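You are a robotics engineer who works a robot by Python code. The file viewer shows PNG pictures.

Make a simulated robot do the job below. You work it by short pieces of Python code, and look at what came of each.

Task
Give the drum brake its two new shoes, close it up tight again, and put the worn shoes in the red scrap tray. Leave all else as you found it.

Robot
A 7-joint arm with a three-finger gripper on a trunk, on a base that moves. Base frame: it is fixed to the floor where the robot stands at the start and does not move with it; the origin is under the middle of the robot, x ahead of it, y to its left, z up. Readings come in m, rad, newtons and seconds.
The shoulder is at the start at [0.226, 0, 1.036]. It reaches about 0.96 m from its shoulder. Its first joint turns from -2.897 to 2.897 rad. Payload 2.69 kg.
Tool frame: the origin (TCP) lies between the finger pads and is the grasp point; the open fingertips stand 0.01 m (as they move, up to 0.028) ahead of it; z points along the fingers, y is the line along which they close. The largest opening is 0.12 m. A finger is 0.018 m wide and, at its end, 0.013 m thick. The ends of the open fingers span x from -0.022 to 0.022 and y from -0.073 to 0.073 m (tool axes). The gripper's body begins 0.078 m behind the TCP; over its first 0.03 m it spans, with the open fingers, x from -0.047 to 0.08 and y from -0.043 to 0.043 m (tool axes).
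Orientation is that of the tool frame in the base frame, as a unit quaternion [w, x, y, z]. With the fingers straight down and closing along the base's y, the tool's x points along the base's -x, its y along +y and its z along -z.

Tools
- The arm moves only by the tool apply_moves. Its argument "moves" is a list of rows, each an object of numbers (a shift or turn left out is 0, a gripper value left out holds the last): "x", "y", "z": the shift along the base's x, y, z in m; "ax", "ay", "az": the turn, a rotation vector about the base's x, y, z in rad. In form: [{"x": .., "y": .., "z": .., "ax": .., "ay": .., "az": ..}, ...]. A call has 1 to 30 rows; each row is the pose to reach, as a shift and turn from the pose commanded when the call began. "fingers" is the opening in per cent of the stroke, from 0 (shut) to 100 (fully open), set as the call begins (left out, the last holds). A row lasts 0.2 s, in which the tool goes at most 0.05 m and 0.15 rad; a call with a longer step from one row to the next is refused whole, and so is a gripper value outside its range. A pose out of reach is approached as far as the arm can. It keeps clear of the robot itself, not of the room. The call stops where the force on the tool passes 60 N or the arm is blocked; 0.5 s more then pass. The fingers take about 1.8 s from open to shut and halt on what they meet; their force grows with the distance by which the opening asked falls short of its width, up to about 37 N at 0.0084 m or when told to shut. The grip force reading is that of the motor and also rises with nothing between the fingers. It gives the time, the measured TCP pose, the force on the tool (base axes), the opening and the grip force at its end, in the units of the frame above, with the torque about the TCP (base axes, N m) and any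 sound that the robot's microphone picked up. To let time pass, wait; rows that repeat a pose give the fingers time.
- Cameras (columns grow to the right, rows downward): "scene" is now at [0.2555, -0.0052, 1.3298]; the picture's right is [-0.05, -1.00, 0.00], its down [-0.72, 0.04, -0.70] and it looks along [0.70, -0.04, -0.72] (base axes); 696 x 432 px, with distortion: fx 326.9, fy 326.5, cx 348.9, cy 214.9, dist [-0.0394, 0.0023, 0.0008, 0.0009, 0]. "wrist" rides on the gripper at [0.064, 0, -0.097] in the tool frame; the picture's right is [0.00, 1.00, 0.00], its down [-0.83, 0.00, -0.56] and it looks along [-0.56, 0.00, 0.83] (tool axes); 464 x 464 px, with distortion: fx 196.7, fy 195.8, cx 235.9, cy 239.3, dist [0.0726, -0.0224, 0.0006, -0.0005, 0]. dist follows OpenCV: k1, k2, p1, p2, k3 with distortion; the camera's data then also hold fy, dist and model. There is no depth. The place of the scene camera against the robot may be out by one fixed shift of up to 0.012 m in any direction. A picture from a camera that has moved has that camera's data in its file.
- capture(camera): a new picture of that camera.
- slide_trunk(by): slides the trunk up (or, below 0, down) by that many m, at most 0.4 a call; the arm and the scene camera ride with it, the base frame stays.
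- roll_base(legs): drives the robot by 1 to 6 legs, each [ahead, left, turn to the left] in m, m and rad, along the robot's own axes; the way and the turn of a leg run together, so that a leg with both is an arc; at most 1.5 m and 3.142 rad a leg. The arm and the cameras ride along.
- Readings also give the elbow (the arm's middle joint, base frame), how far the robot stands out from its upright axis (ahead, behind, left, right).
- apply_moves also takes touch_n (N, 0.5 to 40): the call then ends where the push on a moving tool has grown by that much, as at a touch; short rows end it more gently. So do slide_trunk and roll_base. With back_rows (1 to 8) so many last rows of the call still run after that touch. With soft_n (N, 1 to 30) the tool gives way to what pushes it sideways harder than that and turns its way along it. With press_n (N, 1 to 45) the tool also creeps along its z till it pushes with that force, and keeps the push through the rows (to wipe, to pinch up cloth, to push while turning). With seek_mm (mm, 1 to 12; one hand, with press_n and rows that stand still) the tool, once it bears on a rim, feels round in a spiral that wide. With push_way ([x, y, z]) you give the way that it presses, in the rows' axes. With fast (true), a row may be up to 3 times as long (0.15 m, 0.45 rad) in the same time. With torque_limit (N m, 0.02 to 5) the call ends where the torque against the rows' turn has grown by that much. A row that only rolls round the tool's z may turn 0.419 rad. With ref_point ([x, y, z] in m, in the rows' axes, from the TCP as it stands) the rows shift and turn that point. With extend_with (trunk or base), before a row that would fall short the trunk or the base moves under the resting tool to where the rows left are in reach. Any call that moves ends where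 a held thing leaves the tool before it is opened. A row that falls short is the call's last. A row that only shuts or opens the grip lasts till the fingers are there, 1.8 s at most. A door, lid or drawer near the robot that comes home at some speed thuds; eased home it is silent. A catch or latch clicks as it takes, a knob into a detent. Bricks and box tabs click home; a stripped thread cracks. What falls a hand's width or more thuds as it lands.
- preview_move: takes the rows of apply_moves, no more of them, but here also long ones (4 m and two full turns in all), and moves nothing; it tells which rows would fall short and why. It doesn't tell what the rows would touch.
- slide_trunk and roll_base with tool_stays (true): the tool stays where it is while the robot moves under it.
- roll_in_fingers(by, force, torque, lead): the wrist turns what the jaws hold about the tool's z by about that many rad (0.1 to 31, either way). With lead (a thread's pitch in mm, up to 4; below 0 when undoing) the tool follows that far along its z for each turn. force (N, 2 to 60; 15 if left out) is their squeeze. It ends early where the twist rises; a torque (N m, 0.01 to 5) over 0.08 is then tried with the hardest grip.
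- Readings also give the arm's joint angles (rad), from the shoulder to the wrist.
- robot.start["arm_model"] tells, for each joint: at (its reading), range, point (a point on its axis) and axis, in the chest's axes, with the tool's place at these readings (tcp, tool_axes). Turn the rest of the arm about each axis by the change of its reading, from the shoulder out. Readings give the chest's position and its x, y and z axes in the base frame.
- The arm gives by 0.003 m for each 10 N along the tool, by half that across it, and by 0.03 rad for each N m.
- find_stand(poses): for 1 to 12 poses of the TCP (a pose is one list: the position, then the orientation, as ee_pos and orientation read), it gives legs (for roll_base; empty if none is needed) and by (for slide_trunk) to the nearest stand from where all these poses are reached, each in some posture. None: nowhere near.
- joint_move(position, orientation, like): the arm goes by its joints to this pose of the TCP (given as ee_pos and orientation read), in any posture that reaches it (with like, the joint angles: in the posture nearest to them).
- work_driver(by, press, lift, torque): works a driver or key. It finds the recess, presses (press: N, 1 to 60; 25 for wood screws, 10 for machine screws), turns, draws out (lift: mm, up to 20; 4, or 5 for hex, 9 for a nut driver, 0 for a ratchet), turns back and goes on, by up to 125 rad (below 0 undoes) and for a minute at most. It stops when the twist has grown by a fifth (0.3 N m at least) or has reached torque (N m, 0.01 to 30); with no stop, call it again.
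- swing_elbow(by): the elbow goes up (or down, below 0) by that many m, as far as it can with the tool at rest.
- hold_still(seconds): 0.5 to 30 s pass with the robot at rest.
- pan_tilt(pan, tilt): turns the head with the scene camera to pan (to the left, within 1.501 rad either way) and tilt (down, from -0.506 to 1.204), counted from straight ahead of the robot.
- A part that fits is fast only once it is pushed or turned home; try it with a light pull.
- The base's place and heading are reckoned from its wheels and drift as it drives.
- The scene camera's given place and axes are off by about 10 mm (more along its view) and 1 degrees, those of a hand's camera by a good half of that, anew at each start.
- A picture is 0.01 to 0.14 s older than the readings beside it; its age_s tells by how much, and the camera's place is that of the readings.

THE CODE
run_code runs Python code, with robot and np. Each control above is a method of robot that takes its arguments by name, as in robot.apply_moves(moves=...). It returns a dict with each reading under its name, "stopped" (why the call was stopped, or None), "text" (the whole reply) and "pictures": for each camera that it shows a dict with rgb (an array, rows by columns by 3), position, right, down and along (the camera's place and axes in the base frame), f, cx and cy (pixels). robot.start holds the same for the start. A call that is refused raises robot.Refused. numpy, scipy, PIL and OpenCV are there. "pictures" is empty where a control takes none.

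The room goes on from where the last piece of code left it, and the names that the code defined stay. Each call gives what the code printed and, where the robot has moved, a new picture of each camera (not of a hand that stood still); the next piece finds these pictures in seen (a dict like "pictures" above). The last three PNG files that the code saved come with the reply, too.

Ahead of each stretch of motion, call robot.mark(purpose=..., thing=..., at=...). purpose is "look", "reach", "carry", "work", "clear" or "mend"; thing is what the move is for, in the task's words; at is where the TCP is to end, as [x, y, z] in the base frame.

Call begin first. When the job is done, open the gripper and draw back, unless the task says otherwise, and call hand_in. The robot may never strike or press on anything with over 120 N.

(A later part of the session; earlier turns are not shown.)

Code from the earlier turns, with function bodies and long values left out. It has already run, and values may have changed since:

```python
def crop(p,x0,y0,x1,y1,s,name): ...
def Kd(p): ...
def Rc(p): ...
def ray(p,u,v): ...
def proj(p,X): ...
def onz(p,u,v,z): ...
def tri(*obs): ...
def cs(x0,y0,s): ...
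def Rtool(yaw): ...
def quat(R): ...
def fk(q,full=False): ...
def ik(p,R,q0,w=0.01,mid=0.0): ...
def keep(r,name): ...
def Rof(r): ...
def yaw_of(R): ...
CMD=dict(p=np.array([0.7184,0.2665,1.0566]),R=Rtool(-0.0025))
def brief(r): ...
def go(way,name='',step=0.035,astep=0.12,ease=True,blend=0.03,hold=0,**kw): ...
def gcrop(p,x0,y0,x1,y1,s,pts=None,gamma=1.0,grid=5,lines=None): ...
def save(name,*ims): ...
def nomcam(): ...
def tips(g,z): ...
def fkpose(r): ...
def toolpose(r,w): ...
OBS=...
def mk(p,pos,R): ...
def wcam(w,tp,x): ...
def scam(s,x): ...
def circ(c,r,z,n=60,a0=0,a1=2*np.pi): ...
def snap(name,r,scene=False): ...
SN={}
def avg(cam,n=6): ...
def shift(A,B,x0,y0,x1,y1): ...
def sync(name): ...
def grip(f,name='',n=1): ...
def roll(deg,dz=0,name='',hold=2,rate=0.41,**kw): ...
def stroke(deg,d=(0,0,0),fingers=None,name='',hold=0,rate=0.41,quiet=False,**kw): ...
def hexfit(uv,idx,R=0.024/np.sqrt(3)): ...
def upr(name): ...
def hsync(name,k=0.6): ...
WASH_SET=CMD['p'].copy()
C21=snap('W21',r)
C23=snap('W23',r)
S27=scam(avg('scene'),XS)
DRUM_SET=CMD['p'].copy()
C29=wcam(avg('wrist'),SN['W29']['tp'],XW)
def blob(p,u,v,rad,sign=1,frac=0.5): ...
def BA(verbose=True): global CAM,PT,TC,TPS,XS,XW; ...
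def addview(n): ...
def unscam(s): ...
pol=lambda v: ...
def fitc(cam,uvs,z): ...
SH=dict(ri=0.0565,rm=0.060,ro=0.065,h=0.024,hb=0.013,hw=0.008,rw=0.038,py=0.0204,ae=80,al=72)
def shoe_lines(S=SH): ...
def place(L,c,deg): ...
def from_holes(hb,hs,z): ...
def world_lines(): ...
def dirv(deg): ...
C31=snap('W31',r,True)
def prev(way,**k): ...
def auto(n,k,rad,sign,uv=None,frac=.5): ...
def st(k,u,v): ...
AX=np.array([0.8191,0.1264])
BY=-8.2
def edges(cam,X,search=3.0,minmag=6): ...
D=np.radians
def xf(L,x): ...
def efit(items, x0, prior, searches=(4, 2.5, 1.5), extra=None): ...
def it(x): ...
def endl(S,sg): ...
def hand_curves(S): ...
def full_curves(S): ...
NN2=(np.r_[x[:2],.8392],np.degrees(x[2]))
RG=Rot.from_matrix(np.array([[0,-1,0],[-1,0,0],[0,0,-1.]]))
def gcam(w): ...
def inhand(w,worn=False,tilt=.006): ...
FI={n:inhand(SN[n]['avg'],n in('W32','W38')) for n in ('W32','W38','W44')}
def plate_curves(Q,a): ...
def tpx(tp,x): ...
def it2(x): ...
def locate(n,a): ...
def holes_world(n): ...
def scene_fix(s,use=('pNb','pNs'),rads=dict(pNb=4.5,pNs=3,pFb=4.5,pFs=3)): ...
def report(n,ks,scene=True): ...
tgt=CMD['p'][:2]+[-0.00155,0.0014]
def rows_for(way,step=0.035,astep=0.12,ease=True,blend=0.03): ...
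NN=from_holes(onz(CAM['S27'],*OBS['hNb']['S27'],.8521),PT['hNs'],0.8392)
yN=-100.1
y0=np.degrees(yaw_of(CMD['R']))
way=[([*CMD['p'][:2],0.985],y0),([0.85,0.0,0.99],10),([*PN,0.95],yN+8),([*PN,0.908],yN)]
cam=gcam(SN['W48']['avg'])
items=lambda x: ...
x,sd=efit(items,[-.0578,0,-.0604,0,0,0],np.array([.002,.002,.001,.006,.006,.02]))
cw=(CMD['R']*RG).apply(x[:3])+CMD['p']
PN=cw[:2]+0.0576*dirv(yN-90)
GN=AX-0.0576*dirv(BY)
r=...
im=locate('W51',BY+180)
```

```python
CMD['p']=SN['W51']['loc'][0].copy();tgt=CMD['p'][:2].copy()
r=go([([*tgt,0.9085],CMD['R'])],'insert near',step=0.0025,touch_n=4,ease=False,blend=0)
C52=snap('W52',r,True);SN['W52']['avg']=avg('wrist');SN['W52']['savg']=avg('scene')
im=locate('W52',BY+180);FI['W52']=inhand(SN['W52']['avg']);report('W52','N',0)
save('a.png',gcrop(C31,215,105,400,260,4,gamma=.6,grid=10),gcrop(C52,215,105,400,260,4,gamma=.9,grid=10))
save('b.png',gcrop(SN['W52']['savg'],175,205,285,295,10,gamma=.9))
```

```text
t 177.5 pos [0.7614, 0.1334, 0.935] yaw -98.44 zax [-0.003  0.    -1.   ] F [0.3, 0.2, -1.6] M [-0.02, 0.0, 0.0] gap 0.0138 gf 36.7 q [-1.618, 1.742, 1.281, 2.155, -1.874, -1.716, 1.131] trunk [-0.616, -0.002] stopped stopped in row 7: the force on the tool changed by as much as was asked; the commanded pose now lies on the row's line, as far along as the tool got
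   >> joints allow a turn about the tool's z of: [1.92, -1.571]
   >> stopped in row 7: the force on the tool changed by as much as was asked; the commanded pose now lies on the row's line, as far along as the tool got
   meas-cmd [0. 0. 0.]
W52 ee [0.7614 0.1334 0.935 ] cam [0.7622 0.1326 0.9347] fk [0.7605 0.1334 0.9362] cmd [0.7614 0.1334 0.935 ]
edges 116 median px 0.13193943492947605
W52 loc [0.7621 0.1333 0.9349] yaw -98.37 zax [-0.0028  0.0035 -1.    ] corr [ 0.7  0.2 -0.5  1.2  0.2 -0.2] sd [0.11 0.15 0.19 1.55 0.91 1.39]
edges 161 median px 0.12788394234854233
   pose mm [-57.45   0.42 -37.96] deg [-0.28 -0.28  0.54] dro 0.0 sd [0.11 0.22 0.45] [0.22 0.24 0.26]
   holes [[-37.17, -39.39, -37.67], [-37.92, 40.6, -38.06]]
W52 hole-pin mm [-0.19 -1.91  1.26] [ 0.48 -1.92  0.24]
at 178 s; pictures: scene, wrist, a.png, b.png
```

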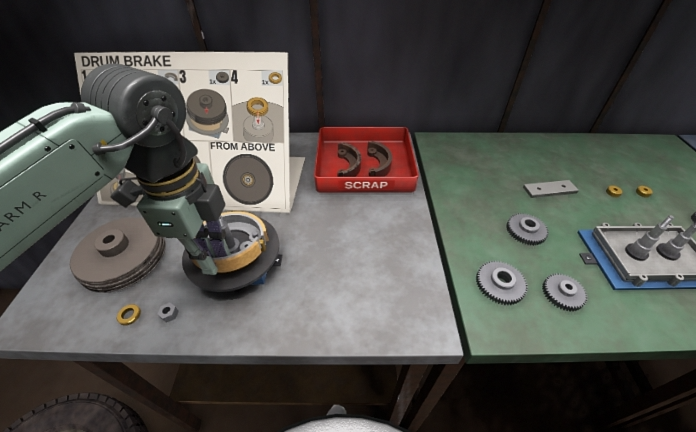

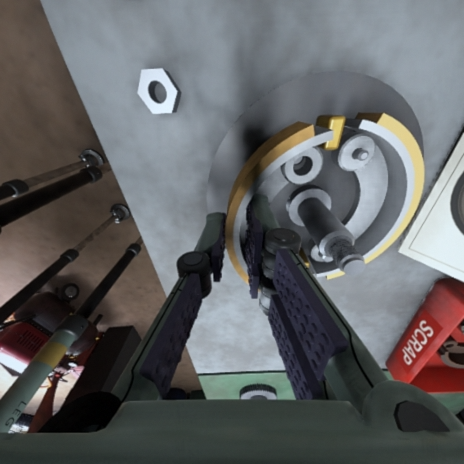

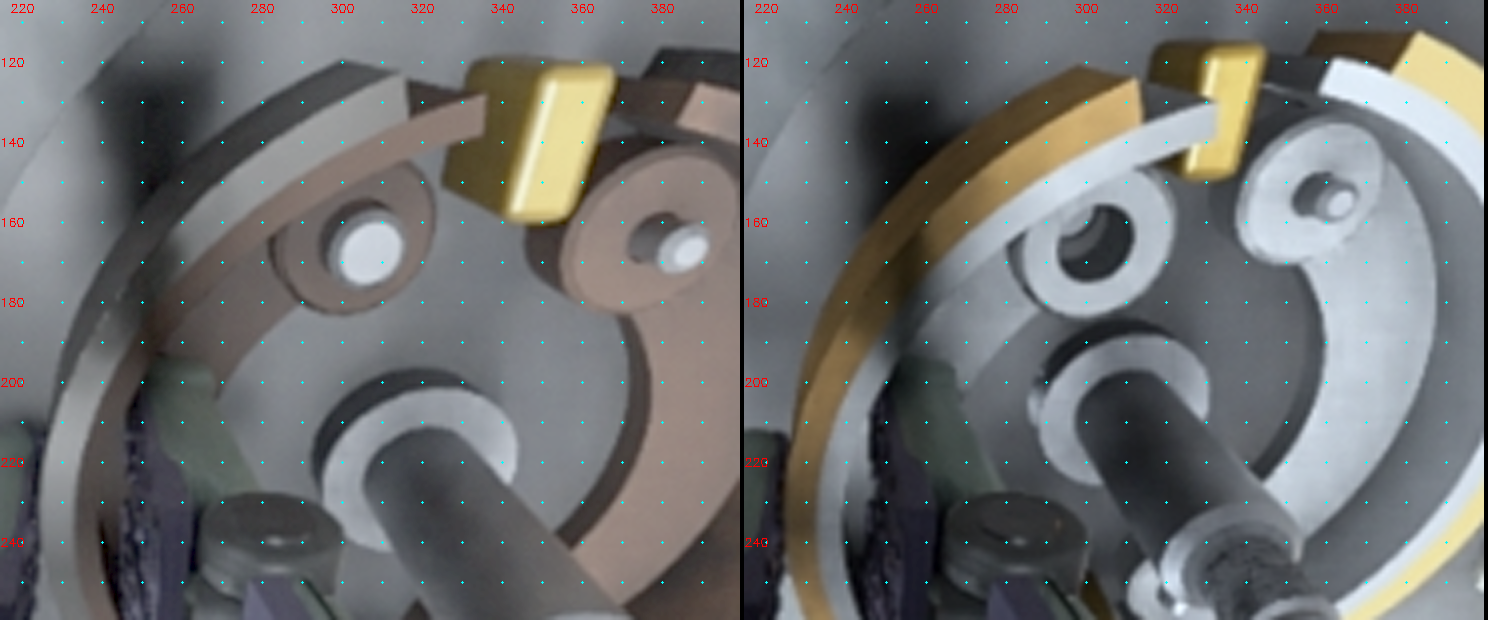

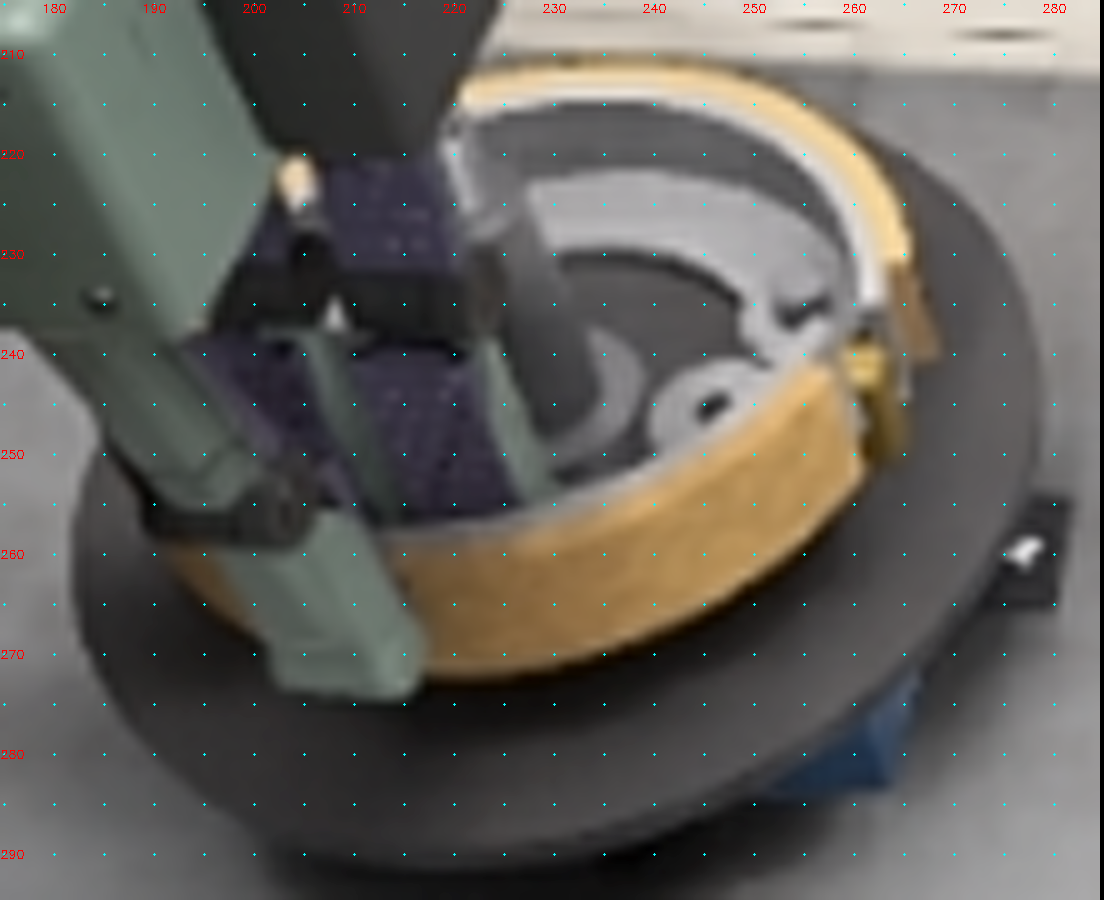

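```python
CMD['p']=SN['W52']['loc'][0].copy()
robot.mark(purpose='mend',thing='near new shoe',at=[0.7621,0.1351,0.935])
r=go([(CMD['p']+[-.0001,.0018,0],CMD['R'])],'shift near')
def check(n,ks):
    snap(n,r,True);SN[n]['avg']=avg('wrist');locate(n,BY+(180 if ks=='N' else 0));FI[n]=inhand(SN[n]['avg']);report(n,ks,0)
    H=holes_world(n);return (H[0]-PT['p'+ks+'b']+H[1]-PT['p'+ks+'s'])/2
e=check('W53','N')
if np.linalg.norm(e[:2])<.0009:
    CMD['p']=SN['W53']['loc'][0].copy();tgt=CMD['p'][:2]-0.6*e[:2]
    robot.mark(purpose='carry',thing='near new shoe',at=[*tgt,0.913])
    r=go([([*tgt,CMD['p'][2]-.001],CMD['R']),([*tgt,0.9085],CMD['R'])],'insert near2',step=0.002,touch_n=5,ease=False,blend=0)
    e=check('W54','N');C54=SN['W54']['cam']
    save('a.png',gcrop(C31,215,105,400,260,4,gamma=.6,grid=10),gcrop(C54,215,105,400,260,4,gamma=.9,grid=10))
    save('b.png',gcrop(SN['W54']['s'],175,205,285,295,10,gamma=.9))
```

```text
t 178.0 pos [0.7613, 0.1358, 0.9362] yaw -98.44 zax [-0.003  0.    -1.   ] F [-0.7, 0.5, -1.6] M [0.0, 0.01, -0.02] gap 0.0138 gf 36.8 q [-1.62, 1.742, 1.278, 2.15, -1.876, -1.719, 1.136] trunk [-0.616, -0.002] stopped None
   >> joints allow a turn about the tool's z of: [1.92, -1.571]
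   meas-cmd [-0.7108  0.6591  1.3474]
W53 ee [0.7613 0.1358 0.9362] cam [0.7636 0.1355 0.9377] fk [0.7606 0.1353 0.9378] cmd [0.762  0.1351 0.9349]
edges 114 median px 0.15640007869621542
W53 loc [0.7623 0.1355 0.9368] yaw -98.32 zax [-0.0027  0.0019 -1.    ] corr [ 0.5 -0.1 -0.5  0.8  0.5  0.2] sd [0.11 0.15 0.19 1.41 0.97 1.4 ]
edges 161 median px 0.16456268486131176
   pose mm [-57.44   0.35 -37.8 ] deg [-0.26 -0.31  0.61] dro -0.01 sd [0.11 0.22 0.45] [0.22 0.24 0.26]
   holes [[-37.11, -39.43, -37.51], [-37.95, 40.56, -37.88]]
W53 hole-pin mm [-0.09  0.26  3.26] [0.74 0.23 2.4 ]
t 181.5 pos [0.7613, 0.135, 0.9138] yaw -98.35 zax [-0.002 -0.001 -1.   ] F [0.3, 1.2, -0.4] M [0.01, -0.01, 0.01] gap 0.0138 gf 36.7 q [-1.623, 1.703, 1.321, 2.175, -1.826, -1.698, 1.131] trunk [-0.616, -0.002] stopped stopped in row 15: the force on the tool changed by as much as was asked; the commanded pose now lies on the row's line, as far along as the tool got
   >> joints allow a turn about the tool's z of: [1.92, -2.094]
   >> stopped in row 15: the force on the tool changed by as much as was asked; the commanded pose now lies on the row's line, as far along as the tool got
   meas-cmd [0. 0. 0.]
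W54 ee [0.7613 0.135  0.9138] cam [0.7622 0.1352 0.9122] fk [0.76   0.1345 0.9142] cmd [0.7613 0.135  0.9138]
edges 110 median px 0.1537372496891698
W54 loc [0.7618 0.1353 0.9136] yaw -98.28 zax [-0.0014 -0.0025 -1.    ] corr [ 0.6  0.4  0.2 -0.3 -0.   1.1] sd [0.09 0.14 0.12 1.28 0.84 1.7 ]
edges 152 median px 0.1924452812344994
   pose mm [-57.16   0.85 -38.78] deg [ 0.14 -0.96  0.21] dro 0.04 sd [0.13 0.23 0.48] [0.23 0.29 0.27]
   holes [[-37.11, -39.08, -38.55], [-37.4, 40.92, -38.35]]
W54 hole-pin mm [ -0.64  -0.41 -21.01] [ -0.29  -0.37 -20.97]
at 182 s; pictures: scene, wrist, a.png, b.png
```

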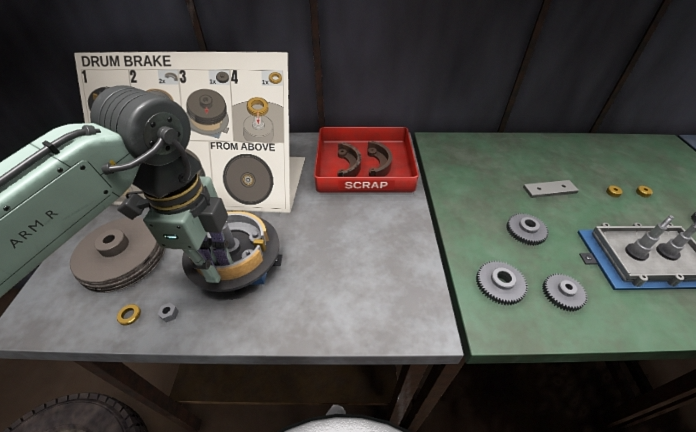

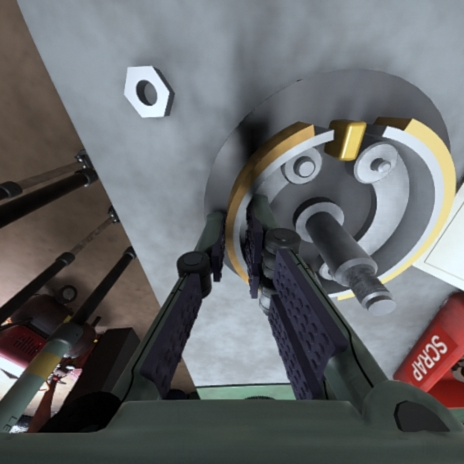

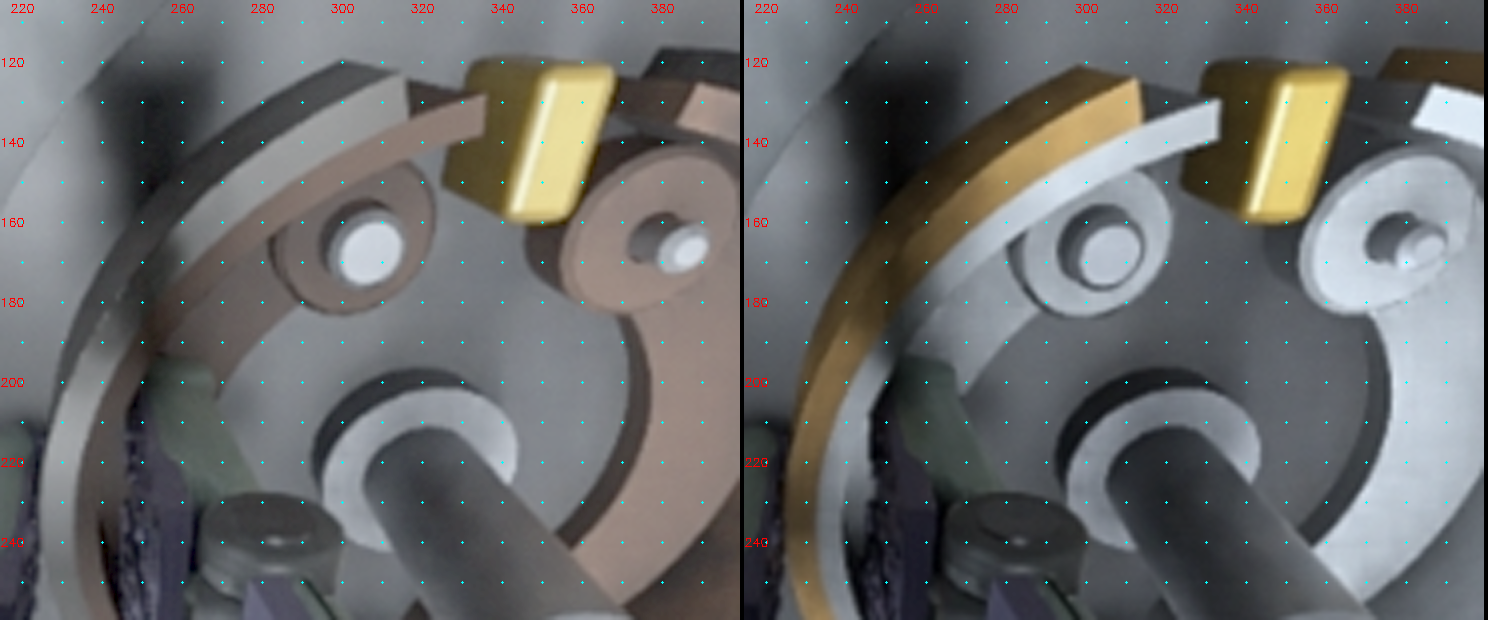

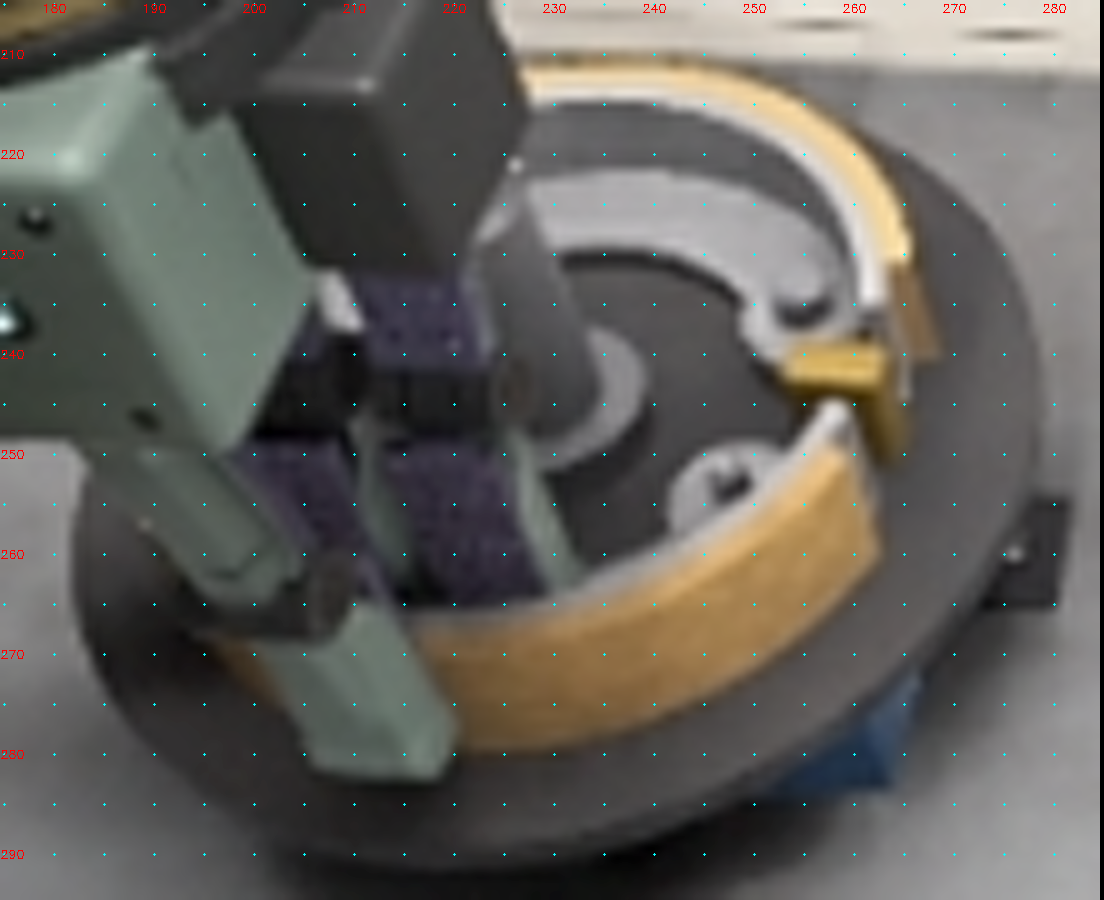

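```python
CMD['p']=SN['W54']['loc'][0].copy();CMD['R']=Rtool(np.radians(-98.3))
robot.mark(purpose='work',thing='near new shoe',at=[*tgt,0.913])
r=go([(CMD['p']+[0,0,-.003],CMD['R'])],'press near',hold=1)
robot.mark(purpose='clear',thing='near new shoe',at=[*tgt,0.98])
r=grip(21,'release new near')
r=go([([*CMD['p'][:2],0.975],CMD['R'])],'up',step=0.03)
C55=snap('W55',r,True);SN['W55']['avg']=avg('wrist');locate('W55',BY+180);CMD['p']=SN['W55']['loc'][0].copy()
print(DRUM_SET)
robot.mark(purpose='reach',thing='brake drum',at=[*DRUM_SET[:2],0.903])
r=go([([0.775,0.18,0.99],-80),([*DRUM_SET[:2],0.975],-8),([*DRUM_SET[:2],0.93],-5.2)],'to drum',fingers=50,astep=.145)
C56=snap('W56',r,True);SN['W56']['avg']=avg('wrist')
S56=avg('scene')
save('a.png',gcrop(C29,210,95,390,255,4,gamma=.6,grid=10),gcrop(C55,210,95,390,255,4,grid=10))
save('b.png',gcrop(S27,180,205,280,295,7,gamma=.7),gcrop(S56,180,205,280,295,7))
save('c.png',gcrop(C21,185,165,290,275,6,gamma=.7),gcrop(C56,185,165,290,275,6,gamma=.7))
```

```text
t 182.2 pos [0.7619, 0.1361, 0.9132] yaw -98.35 zax [-0.002 -0.001 -1.   ] F [-0.1, 0.3, 0.8] M [0.0, 0.03, -0.02] gap 0.0138 gf 37.2 q [-1.623, 1.702, 1.321, 2.175, -1.824, -1.698, 1.131] trunk [-0.616, -0.002] stopped None
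   >> joints allow a turn about the tool's z of: [1.92, -2.094]
   meas-cmd [0.1283 0.7923 2.5894]
t 182.9 pos [0.7627, 0.136, 0.9116] yaw -97.95 zax [-0.002 -0.004 -1.   ] F [0.1, -0.6, -0.8] M [-0.04, 0.01, -0.03] gap 0.025 gf 0.0 q [-1.625, 1.702, 1.325, 2.175, -1.822, -1.696, 1.122] trunk [-0.616, -0.002] stopped None
   >> mean force: [0.15, 0.18, 0.42]
   >> joints allow a turn about the tool's z of: [1.92, -2.094]
t 184.2 pos [0.7628, 0.1341, 0.9768] yaw -97.95 zax [-0.002 -0.004 -1.   ] F [-0.2, -0.2, 0.2] M [0.02, -0.03, -0.02] gap 0.025 gf 0.1 q [-1.63, 1.84, 1.227, 2.098, -1.983, -1.719, 1.161] trunk [-0.616, -0.002] stopped None
   >> joints allow a turn about the tool's z of: [1.92, -0.698]
   meas-cmd [ 1.0283 -1.2077  1.8   ]
W55 ee [0.7628 0.1341 0.9768] cam [0.7627 0.1353 0.9781] fk [0.7608 0.1345 0.978 ] cmd [0.7618 0.1353 0.975 ]
edges 116 median px 0.10809464042853495
W55 loc [0.763  0.1351 0.9771] yaw -97.91 zax [-0.001  -0.0045 -1.    ] corr [ 0.9  0.5 -0.6 -0.9 -1.1 -0.1] sd [0.15 0.2  0.29 1.46 1.24 1.43]
[0.8373 0.339  0.903 ]
t 187.2 pos [0.835, 0.3392, 0.9313] yaw -5.16 zax [-0.004 -0.004 -1.   ] F [0.3, 0.0, 0.4] M [0.03, 0.03, -0.02] gap 0.0599 gf 0.0 q [-1.531, 1.888, 1.587, 1.475, -1.892, -1.59, 0.143] trunk [-0.616, -0.002] stopped None
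   >> joints allow a turn about the tool's z of: [2.793, -1.047]
   meas-cmd [-2.3459  0.1708  1.3   ]
W56 ee [0.835  0.3392 0.9313] cam [0.8364 0.3394 0.9307] fk [0.8348 0.3391 0.932 ] cmd [0.8373 0.339  0.93  ]
at 187 s; pictures: scene, wrist, a.png, b.png, c.png
```

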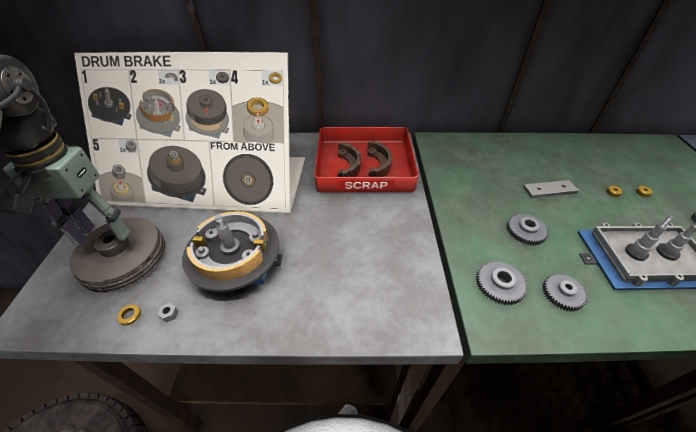

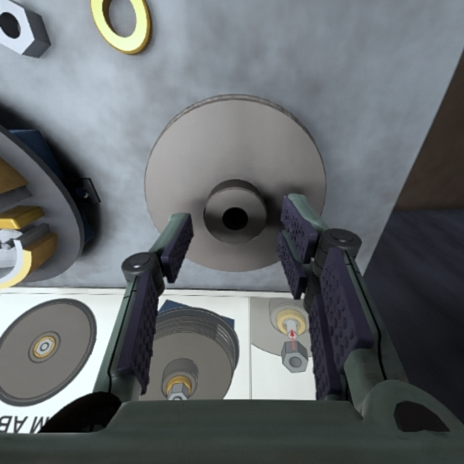

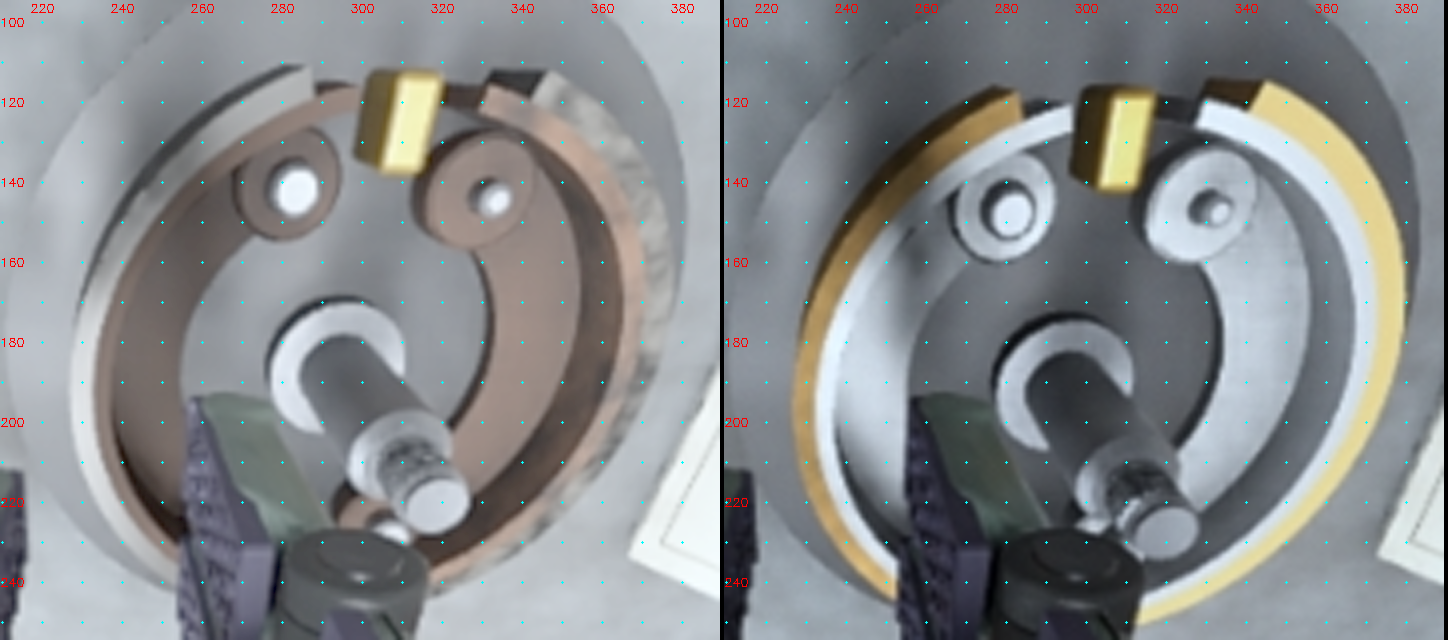

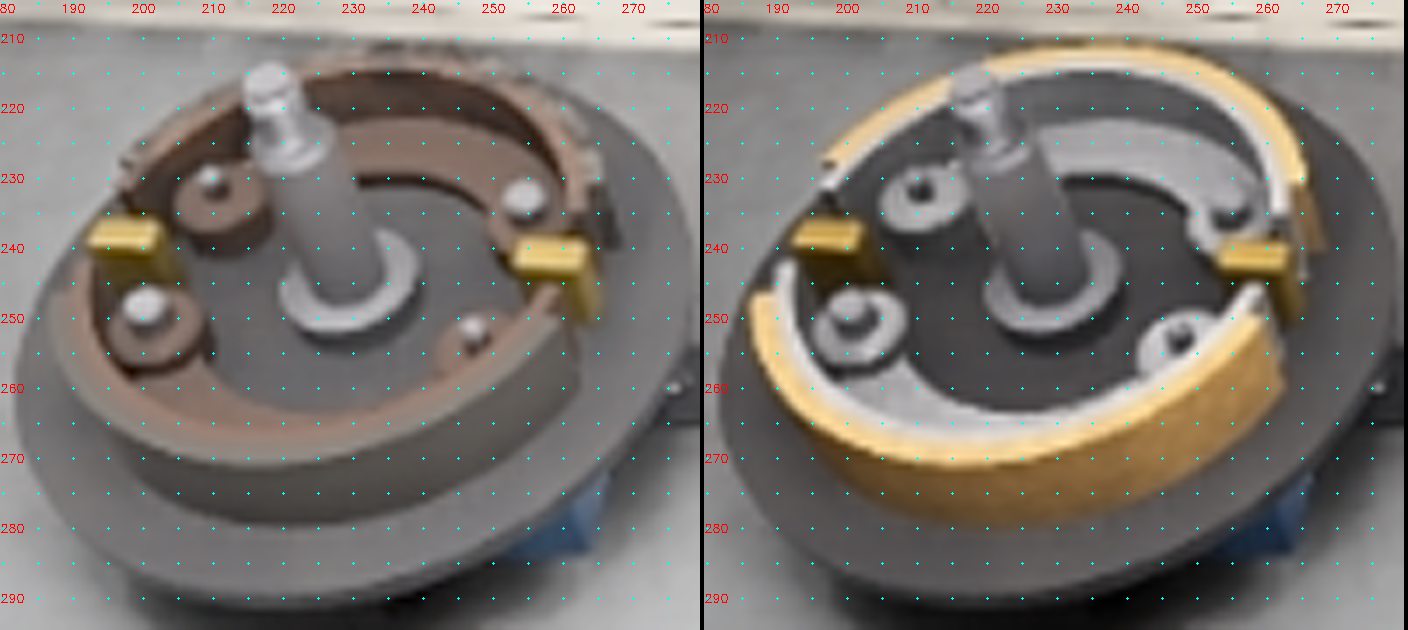

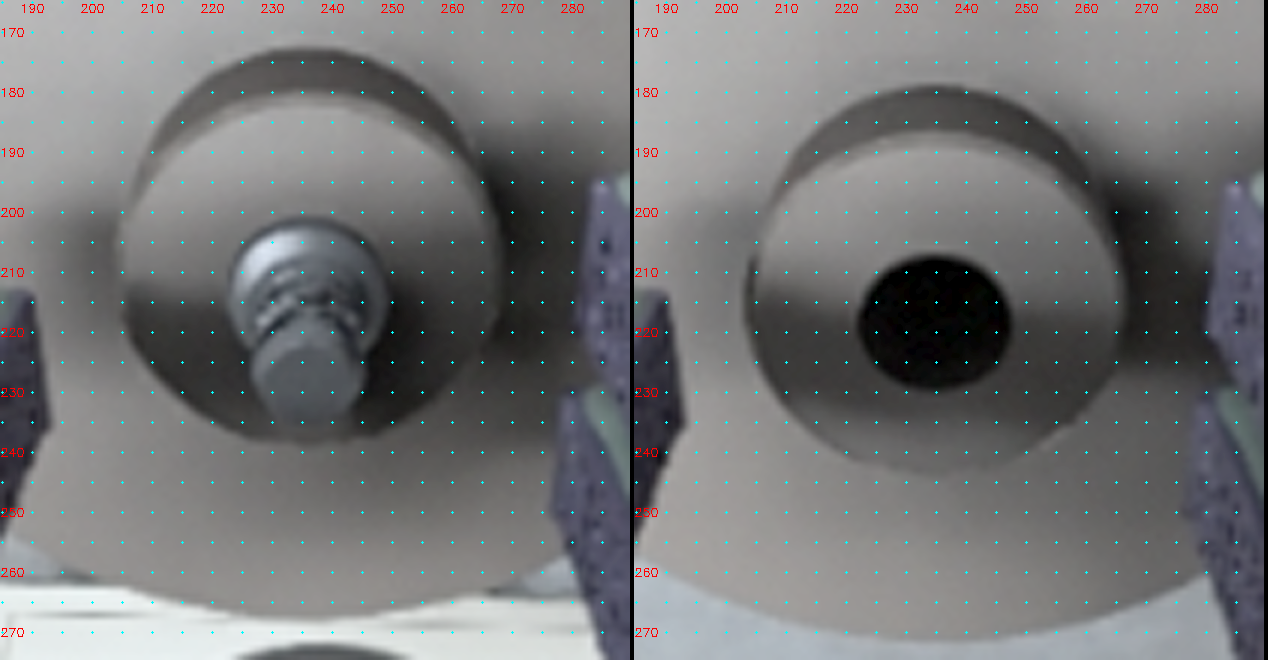

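```python
DR=dict(rb=.0099,rd=.0722,dz=-.021)
def drum_curves(Q): return [circ((0,0),Q['rb'],0,30),circ((0,0),Q['rd'],Q['dz'],20,D(-25),D(25)),circ((0,0),Q['rd'],Q['dz'],25,D(95),D(120)),circ((0,0),Q['rd'],Q['dz'],25,D(-120),D(-85))]
RD=Rtool(0)   # frame with x ahead, y left, z up, riding with the tool
def dcam(w): return wcam(w,(np.zeros(3),RD),XW)
cA=dcam(SN['W26']['w']);cB=dcam(SN['W56']['avg'])
def it(x):
    Q=dict(zip(DR,x[6:]));return [(cA,l+x[:3]) for l in drum_curves(Q)]+[(cB,l+x[3:6]) for l in drum_curves(Q)]
x,sd=efit(it,[0,0,-.0095,.002,-.001,-.0378,*DR.values()],np.array([.002,.002,.0007,.003,.003,.0007,.001,.002,.002]));print(x*1000,sd*1000)
DR.update(zip(DR,x[6:]));DREF=x[:3].copy()
save('a.png',gcrop(cA,120,80,350,300,3,grid=0,lines=[proj(cA,l) for _,l in it(x)[:4]]),gcrop(cB,120,80,350,300,3,grid=0,lines=[proj(cB,l) for _,l in it(x)[4:]]))
sync('W56');hub=(CMD['R']*RD.inv()).apply(x[3:6])+CMD['p'];print('hub top',hub,CMD['p'])
```

```text
edges 196 median px 0.17670316371617906
[ -1.5124   0.3981  -9.5622   1.3845  -0.9698 -37.875    9.5746  71.9491
 -20.7647] [0.2848 0.0422 0.433  0.3006 0.0605 0.5469 0.0669 0.321  0.2511]
hub top [0.8366 0.338  0.8935] [0.8354 0.3392 0.9313]
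at 187 s; pictures: a.png
```

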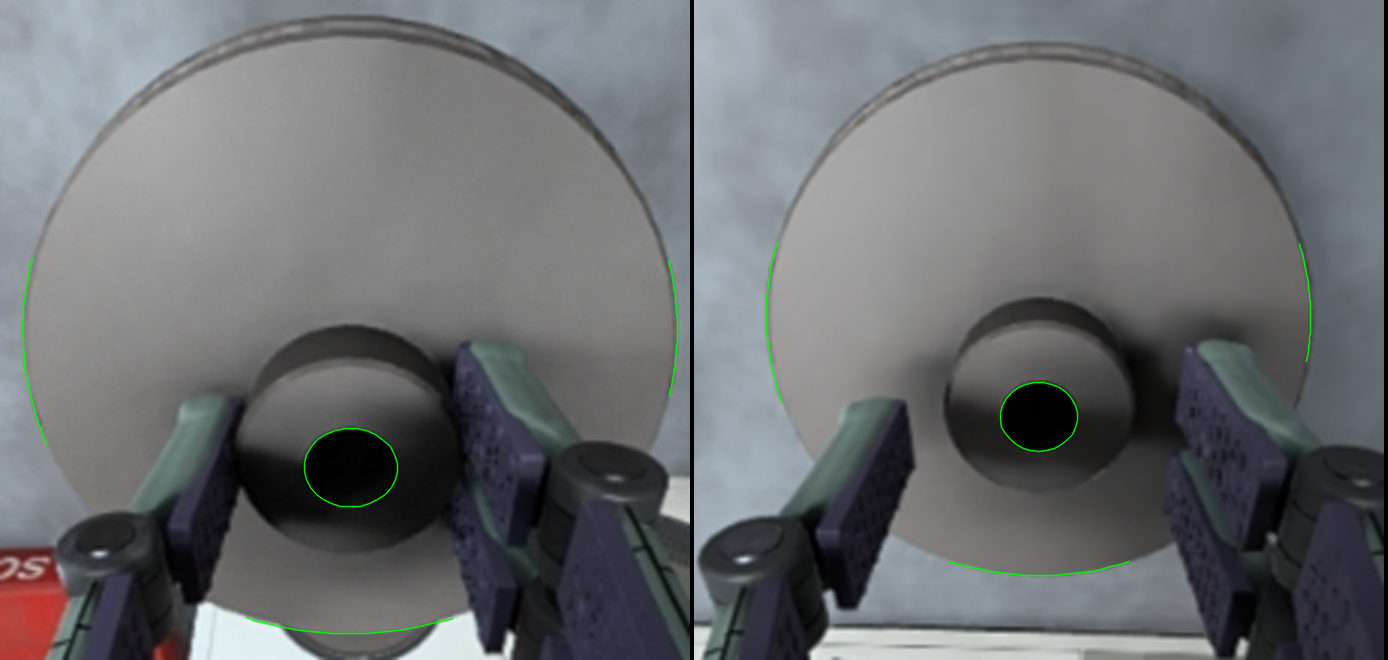

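```python
def drumfit(w,z0):
    cam=dcam(w);x,sd=efit(lambda x:[(cam,l+x) for l in drum_curves(DR)],[-.001,0,z0],np.array([.003,.003,.002]));print('drum in hand',x*1000,'ref',DREF*1000);return x
hsync('W56',.5);g=hub[:2]+[.0007,-.0003]
r=go([([*g,0.922],-5.2),([*g,0.9025],-5.2)],'at drum',step=0.005,touch_n=4,ease=False)
C57=snap('W57',r);x=drumfit(SN['W57']['w'],-.0095)
assert not r['stopped'] and abs(x[0]+.0007)<.002
r=grip(25,'grip drum',2)
C58=snap('W58',r);x=drumfit(SN['W58']['w'],-.0095)
robot.mark(purpose='carry',thing='brake drum',at=[*AX,0.941])
tg=AX-(CMD['R']*RD.inv()).apply(x)[:2];print(tg,SN['W23']['tp'][0],SN['W25']['tp'][0])
r=go([([*g,1.045],-5.2),([*tg,1.045],-5.2),([*tg,1.03],-5.2)],'carry drum back',step=0.028,blend=0.04,hold=2)
C59=snap('W59',r,True);x=drumfit(SN['W59']['w'],-.0095)
save('b.png',gcrop(SN['W26']['s'],140,140,300,305,4,gamma=.7,grid=10),gcrop(SN['W59']['s'],140,140,300,305,4,gamma=.7,grid=10))
```

```text
t 188.7 pos [0.8376, 0.3374, 0.9015] yaw -5.27 zax [ 0.004  0.006 -1.   ] F [-0.4, 0.2, -0.1] M [0.01, 0.0, -0.02] gap 0.0599 gf 0.1 q [-1.538, 1.859, 1.623, 1.517, -1.857, -1.532, 0.122] trunk [-0.616, -0.002] stopped None
   >> joints allow a turn about the tool's z of: [2.793, -1.571]
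   meas-cmd [ 0.3476 -0.2879 -1.    ]
W57 ee [0.8376 0.3374 0.9015] cam [0.8382 0.338  0.9027] fk [0.836  0.3372 0.9022] cmd [0.8373 0.3377 0.9025]
edges 100 median px 0.210393034366877
drum in hand [-0.933   0.5757 -7.6563] ref [-1.5124  0.3981 -9.5622]
t 189.9 pos [0.8377, 0.3369, 0.9026] yaw -5.27 zax [ 0.004  0.006 -1.   ] F [1.0, 0.4, 2.2] M [0.02, 0.01, 0.0] gap 0.0472 gf 36.7 q [-1.538, 1.859, 1.621, 1.515, -1.857, -1.532, 0.124] trunk [-0.616, -0.002] stopped None
   >> mean force: [0.15, 0.45, 1.75]
   >> joints allow a turn about the tool's z of: [2.793, -1.571]
W58 ee [0.8377 0.3369 0.9026] cam [0.8373 0.3384 0.9023] fk [0.8364 0.3376 0.9033] cmd [0.8373 0.3377 0.9025]
edges 100 median px 0.19450505183669525
drum in hand [-0.9732  0.2988 -8.6408] ref [-1.5124  0.3981 -9.5622]
[0.82  0.126] [0.8195 0.1261 0.9414] [0.8197 0.1258 0.9965]
t 194.1 pos [0.8205, 0.1277, 1.0271] yaw -5.27 zax [ 0.004  0.006 -1.   ] F [-0.2, -0.2, -13.2] M [0.01, 0.01, 0.01] gap 0.0472 gf 36.9 q [-1.461, 1.939, 1.229, 1.871, -2.025, -1.763, -0.431] trunk [-0.616, -0.002] stopped None
   >> mean force: [-0.04, 0.09, -12.96]
   >> joints allow a turn about the tool's z of: [3.491, -0.175]
   meas-cmd [ 0.4578  1.6858 -2.9   ]
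W59 ee [0.8205 0.1277 1.0271] cam [0.8211 0.1285 1.028 ] fk [0.8215 0.1263 1.0275] cmd [0.82  0.126 1.03 ]
edges 99 median px 0.20596527671189824
drum in hand [-0.8424  0.3189 -8.6289] ref [-1.5124  0.3981 -9.5622]
at 194 s; pictures: scene, wrist, b.png
```

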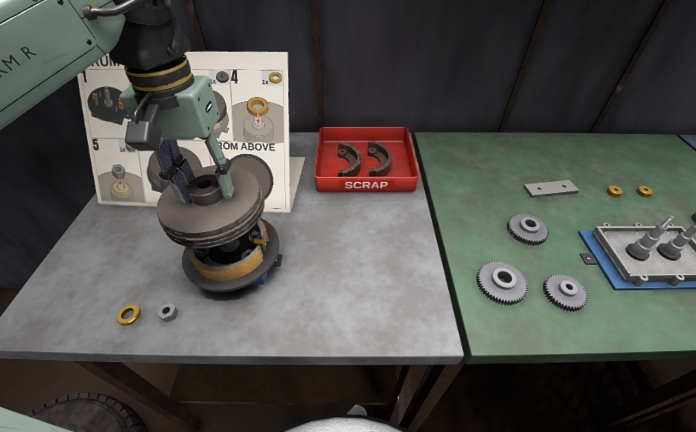

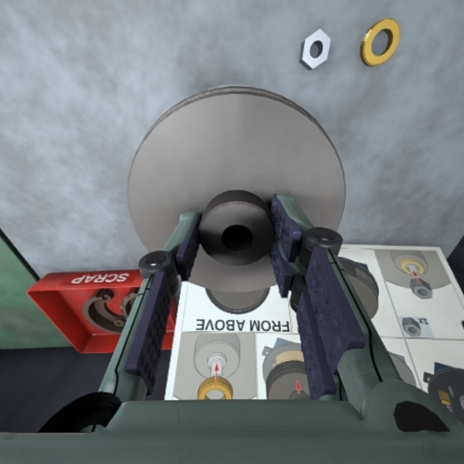

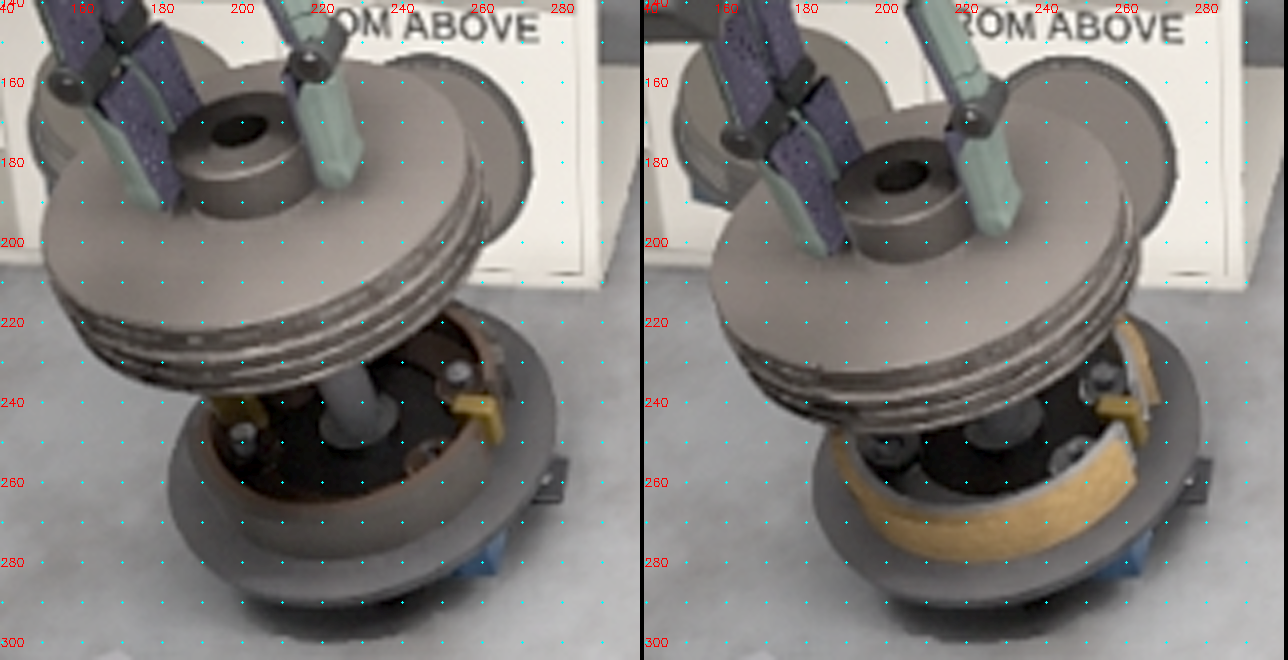

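```python
for n,dz,uv in (('W24',.0096,(219,222)),('W25',.0096,(212,201.5)),('W26',.0096,(199.5,171.5)),('W59',.0086,(203.7,183))):
    s=dict(CAM['S27']);s['rgb']=SN[n]['s']['rgb'];z=(2*SN[n]['tp'][0]+fkpose(SN[n]['r'])[0])/3
    if n!='W24': q=blob(s,*uv,9,-1);print(n,np.array(q),onz(s,*q[:2],z[2]-dz),z)
R_=CMD['R'];sync('W59');CMD['R']=R_
tg=np.array([0.8193,0.1260])
r=go([([*tg,1.018],R_),([*tg,0.975],R_)],'drum down',step=0.004,touch_n=6,ease=False,blend=0,hold=2)
C60=snap('W60',r,True)
```

```text
W25 [211.65 201.34  10.02] [0.8179 0.1256 0.9862] [0.8196 0.126  0.9958]
W26 [199.19 172.08  10.6 ] [0.8183 0.1263 1.0409] [0.8192 0.1262 1.0505]
W59 [204.12 183.74  10.1 ] [0.8196 0.1268 1.019 ] [0.821  0.1275 1.0276]
t 197.5 pos [0.8182, 0.1247, 0.976] yaw -5.27 zax [ 0.006  0.004 -1.   ] F [1.4, 2.2, -14.0] M [0.04, -0.06, 0.02] gap 0.0472 gf 36.5 q [-1.478, 1.88, 1.304, 1.963, -1.951, -1.686, -0.461] trunk [-0.616, -0.002] stopped None
   >> mean force: [1.52, 1.05, -12.52]
   >> joints allow a turn about the tool's z of: [3.491, -0.524]
   meas-cmd [-1.1 -1.3  1. ]
W60 ee [0.8182 0.1247 0.976 ] cam [0.8194 0.1257 0.9765] fk [0.8187 0.1249 0.9756] cmd [0.8193 0.126  0.975 ]
at 198 s; pictures: scene, wrist
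```

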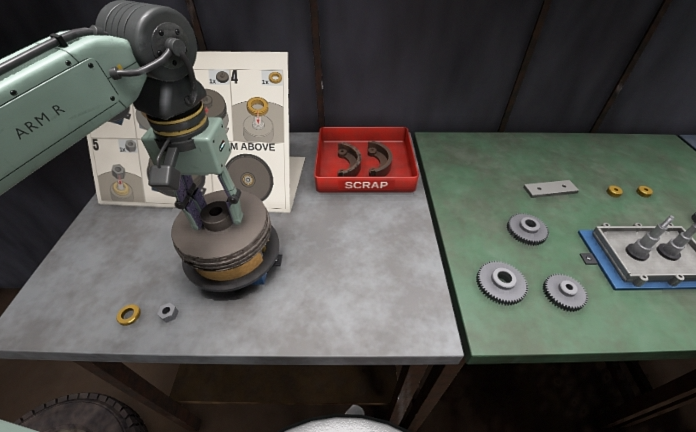

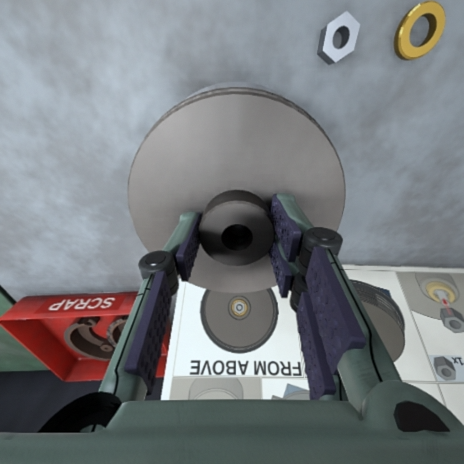

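```python
tg=tg+[.0003,.0003]
r=go([([*tg,0.972],R_),([*tg,0.929],R_)],'drum seat',step=0.003,touch_n=15,ease=False,blend=0)
C61=snap('W61',r,True)
save('a.png',gcrop(C23,185,165,290,275,6,gamma=.7),gcrop(C61,185,165,290,275,6,gamma=.7))
```

```text
t 201.2 pos [0.82, 0.1259, 0.9414] yaw -5.27 zax [ 0.002  0.006 -1.   ] F [-1.0, -0.8, -12.8] M [-0.01, -0.01, -0.01] gap 0.0468 gf 37.4 q [-1.478, 1.836, 1.363, 2.0, -1.892, -1.642, -0.475] trunk [-0.616, -0.003] stopped stopped in row 16: the force on the tool changed by as much as was asked; the commanded pose now lies on the row's line, as far along as the tool got
   >> joints allow a turn about the tool's z of: [3.491, -1.047]
   >> stopped in row 16: the force on the tool changed by as much as was asked; the commanded pose now lies on the row's line, as far along as the tool got
   meas-cmd [0. 0. 0.]
W61 ee [0.82   0.1259 0.9414] cam [0.8199 0.1283 0.9401] fk [0.8195 0.1252 0.9407] cmd [0.82   0.1259 0.9414]
at 201 s; pictures: scene, wrist, a.png
```

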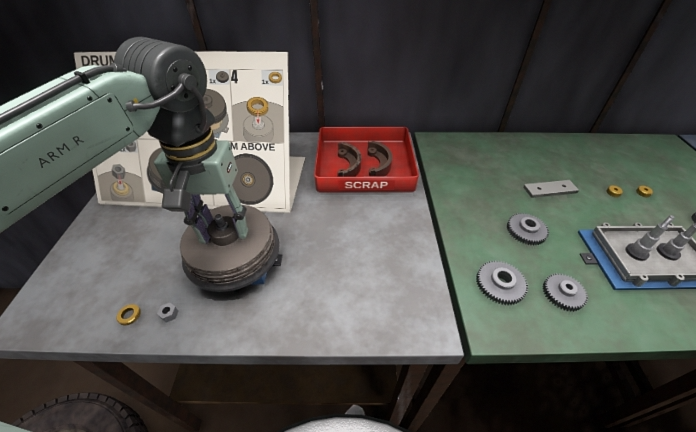

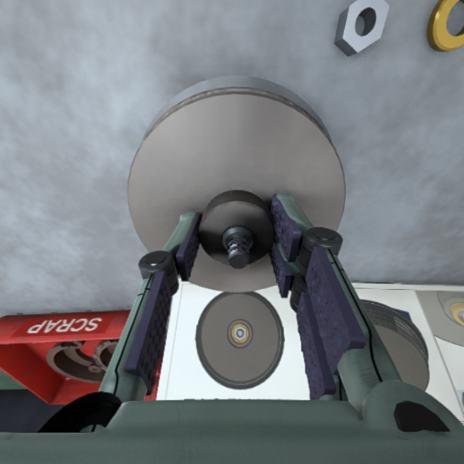

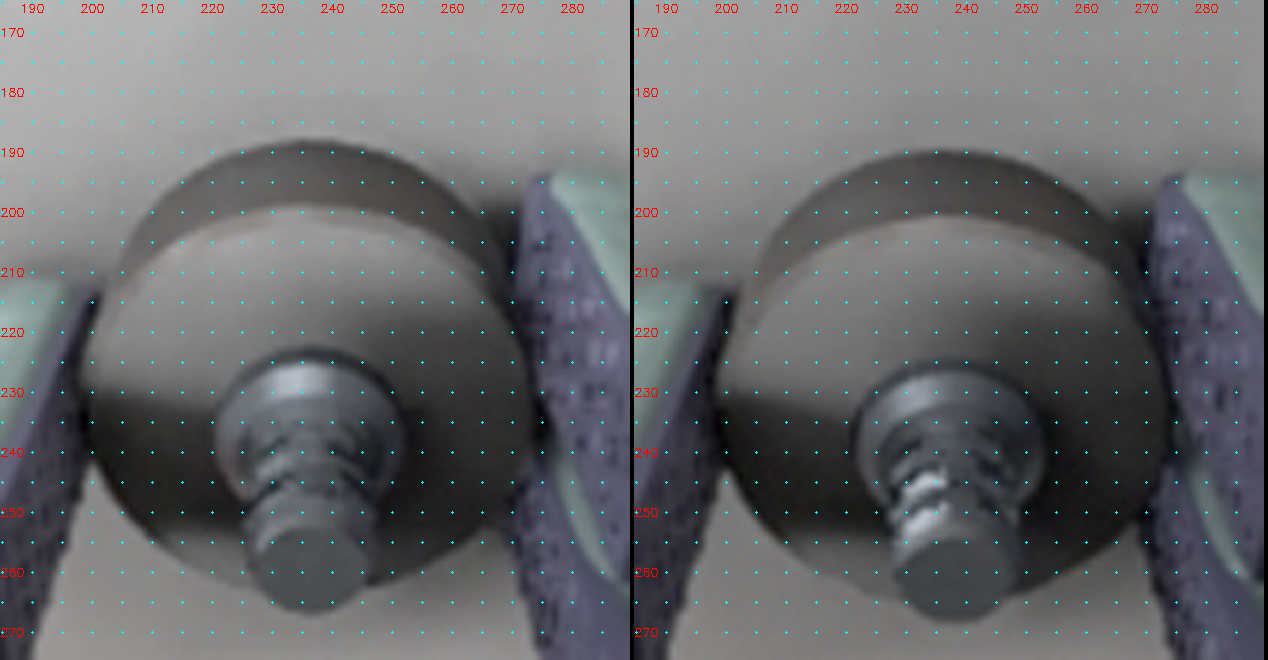

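```python
robot.mark(purpose='clear',thing='brake drum',at=[*AX,1.0])
r=grip(48,'release drum');C62=snap('W62',r);hsync('W62',.4)
robot.mark(purpose='reach',thing='drum brake washer',at=[*WASH_SET])
r=go([([*CMD['p'][:2],1.015],-5),([*WASH_SET[:2],0.99],-5),([*WASH_SET[:2],0.893],-5)],'to washer',blend=0.025)
C63=snap('W63',r,True)
WA=dict(ri=.0096,ro=.0165)
def washfit(w,z0,sz=.001):
    cam=dcam(w);items=lambda x:[(cam,circ(x,WA['ri'],x[2],30))]
    x,sd=efit(items,[-.0005,0,z0],np.array([.003,.003,sz]),searches=(5,3,1.5));print('washer in hand',x*1000)
    return x,gcrop(cam,200,175,275,260,6,grid=0,lines=[proj(cam,l) for _,l in items(x)])
xr,i1=washfit(SN['W19']['w'],-.0215,.002);hsync('W63',.5)
x,i2=washfit(SN['W63']['w'],xr[2]-(CMD['p'][2]-.8686),.0005)
save('a.png',i1,i2)
```

```text
t 202.5 pos [0.8185, 0.1251, 0.9411] yaw -5.27 zax [ 0.002  0.006 -1.   ] F [0.3, 0.2, 0.7] M [0.01, 0.0, -0.02] gap 0.0575 gf 0.0 q [-1.478, 1.836, 1.361, 2.0, -1.894, -1.644, -0.473] trunk [-0.616, -0.003] stopped None
   >> mean force: [-0.05, 0.26, -2.04]
   >> joints allow a turn about the tool's z of: [3.491, -1.047]
W62 ee [0.8185 0.1251 0.9411] cam [0.8186 0.1264 0.9422] fk [0.8187 0.1252 0.9421] cmd [0.82   0.1259 0.9414]
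t 205.2 pos [0.7195, 0.28, 0.894] yaw -4.81 zax [ 0.004 -0.    -1.   ] F [0.0, 0.6, 0.7] M [0.06, 0.01, 0.04] gap 0.0575 gf 0.0 q [-1.874, 1.721, 1.424, 1.997, -1.768, -1.637, -0.061] trunk [-0.616, -0.003] stopped None
   >> joints allow a turn about the tool's z of: [2.967, -2.443]
   meas-cmd [ 0.6306 -0.0005  1.    ]
W63 ee [0.7195 0.28   0.894 ] cam [0.7179 0.2796 0.8938] fk [0.7191 0.2796 0.8941] cmd [0.7189 0.28   0.893 ]
edges 30 median px 0.08875382131827207
washer in hand [ -1.2994   0.3085 -21.4496]
edges 30 median px 0.09535071403193399
washer in hand [  0.2088   0.1589 -46.9321]
at 205 s; pictures: scene, wrist, a.png
```

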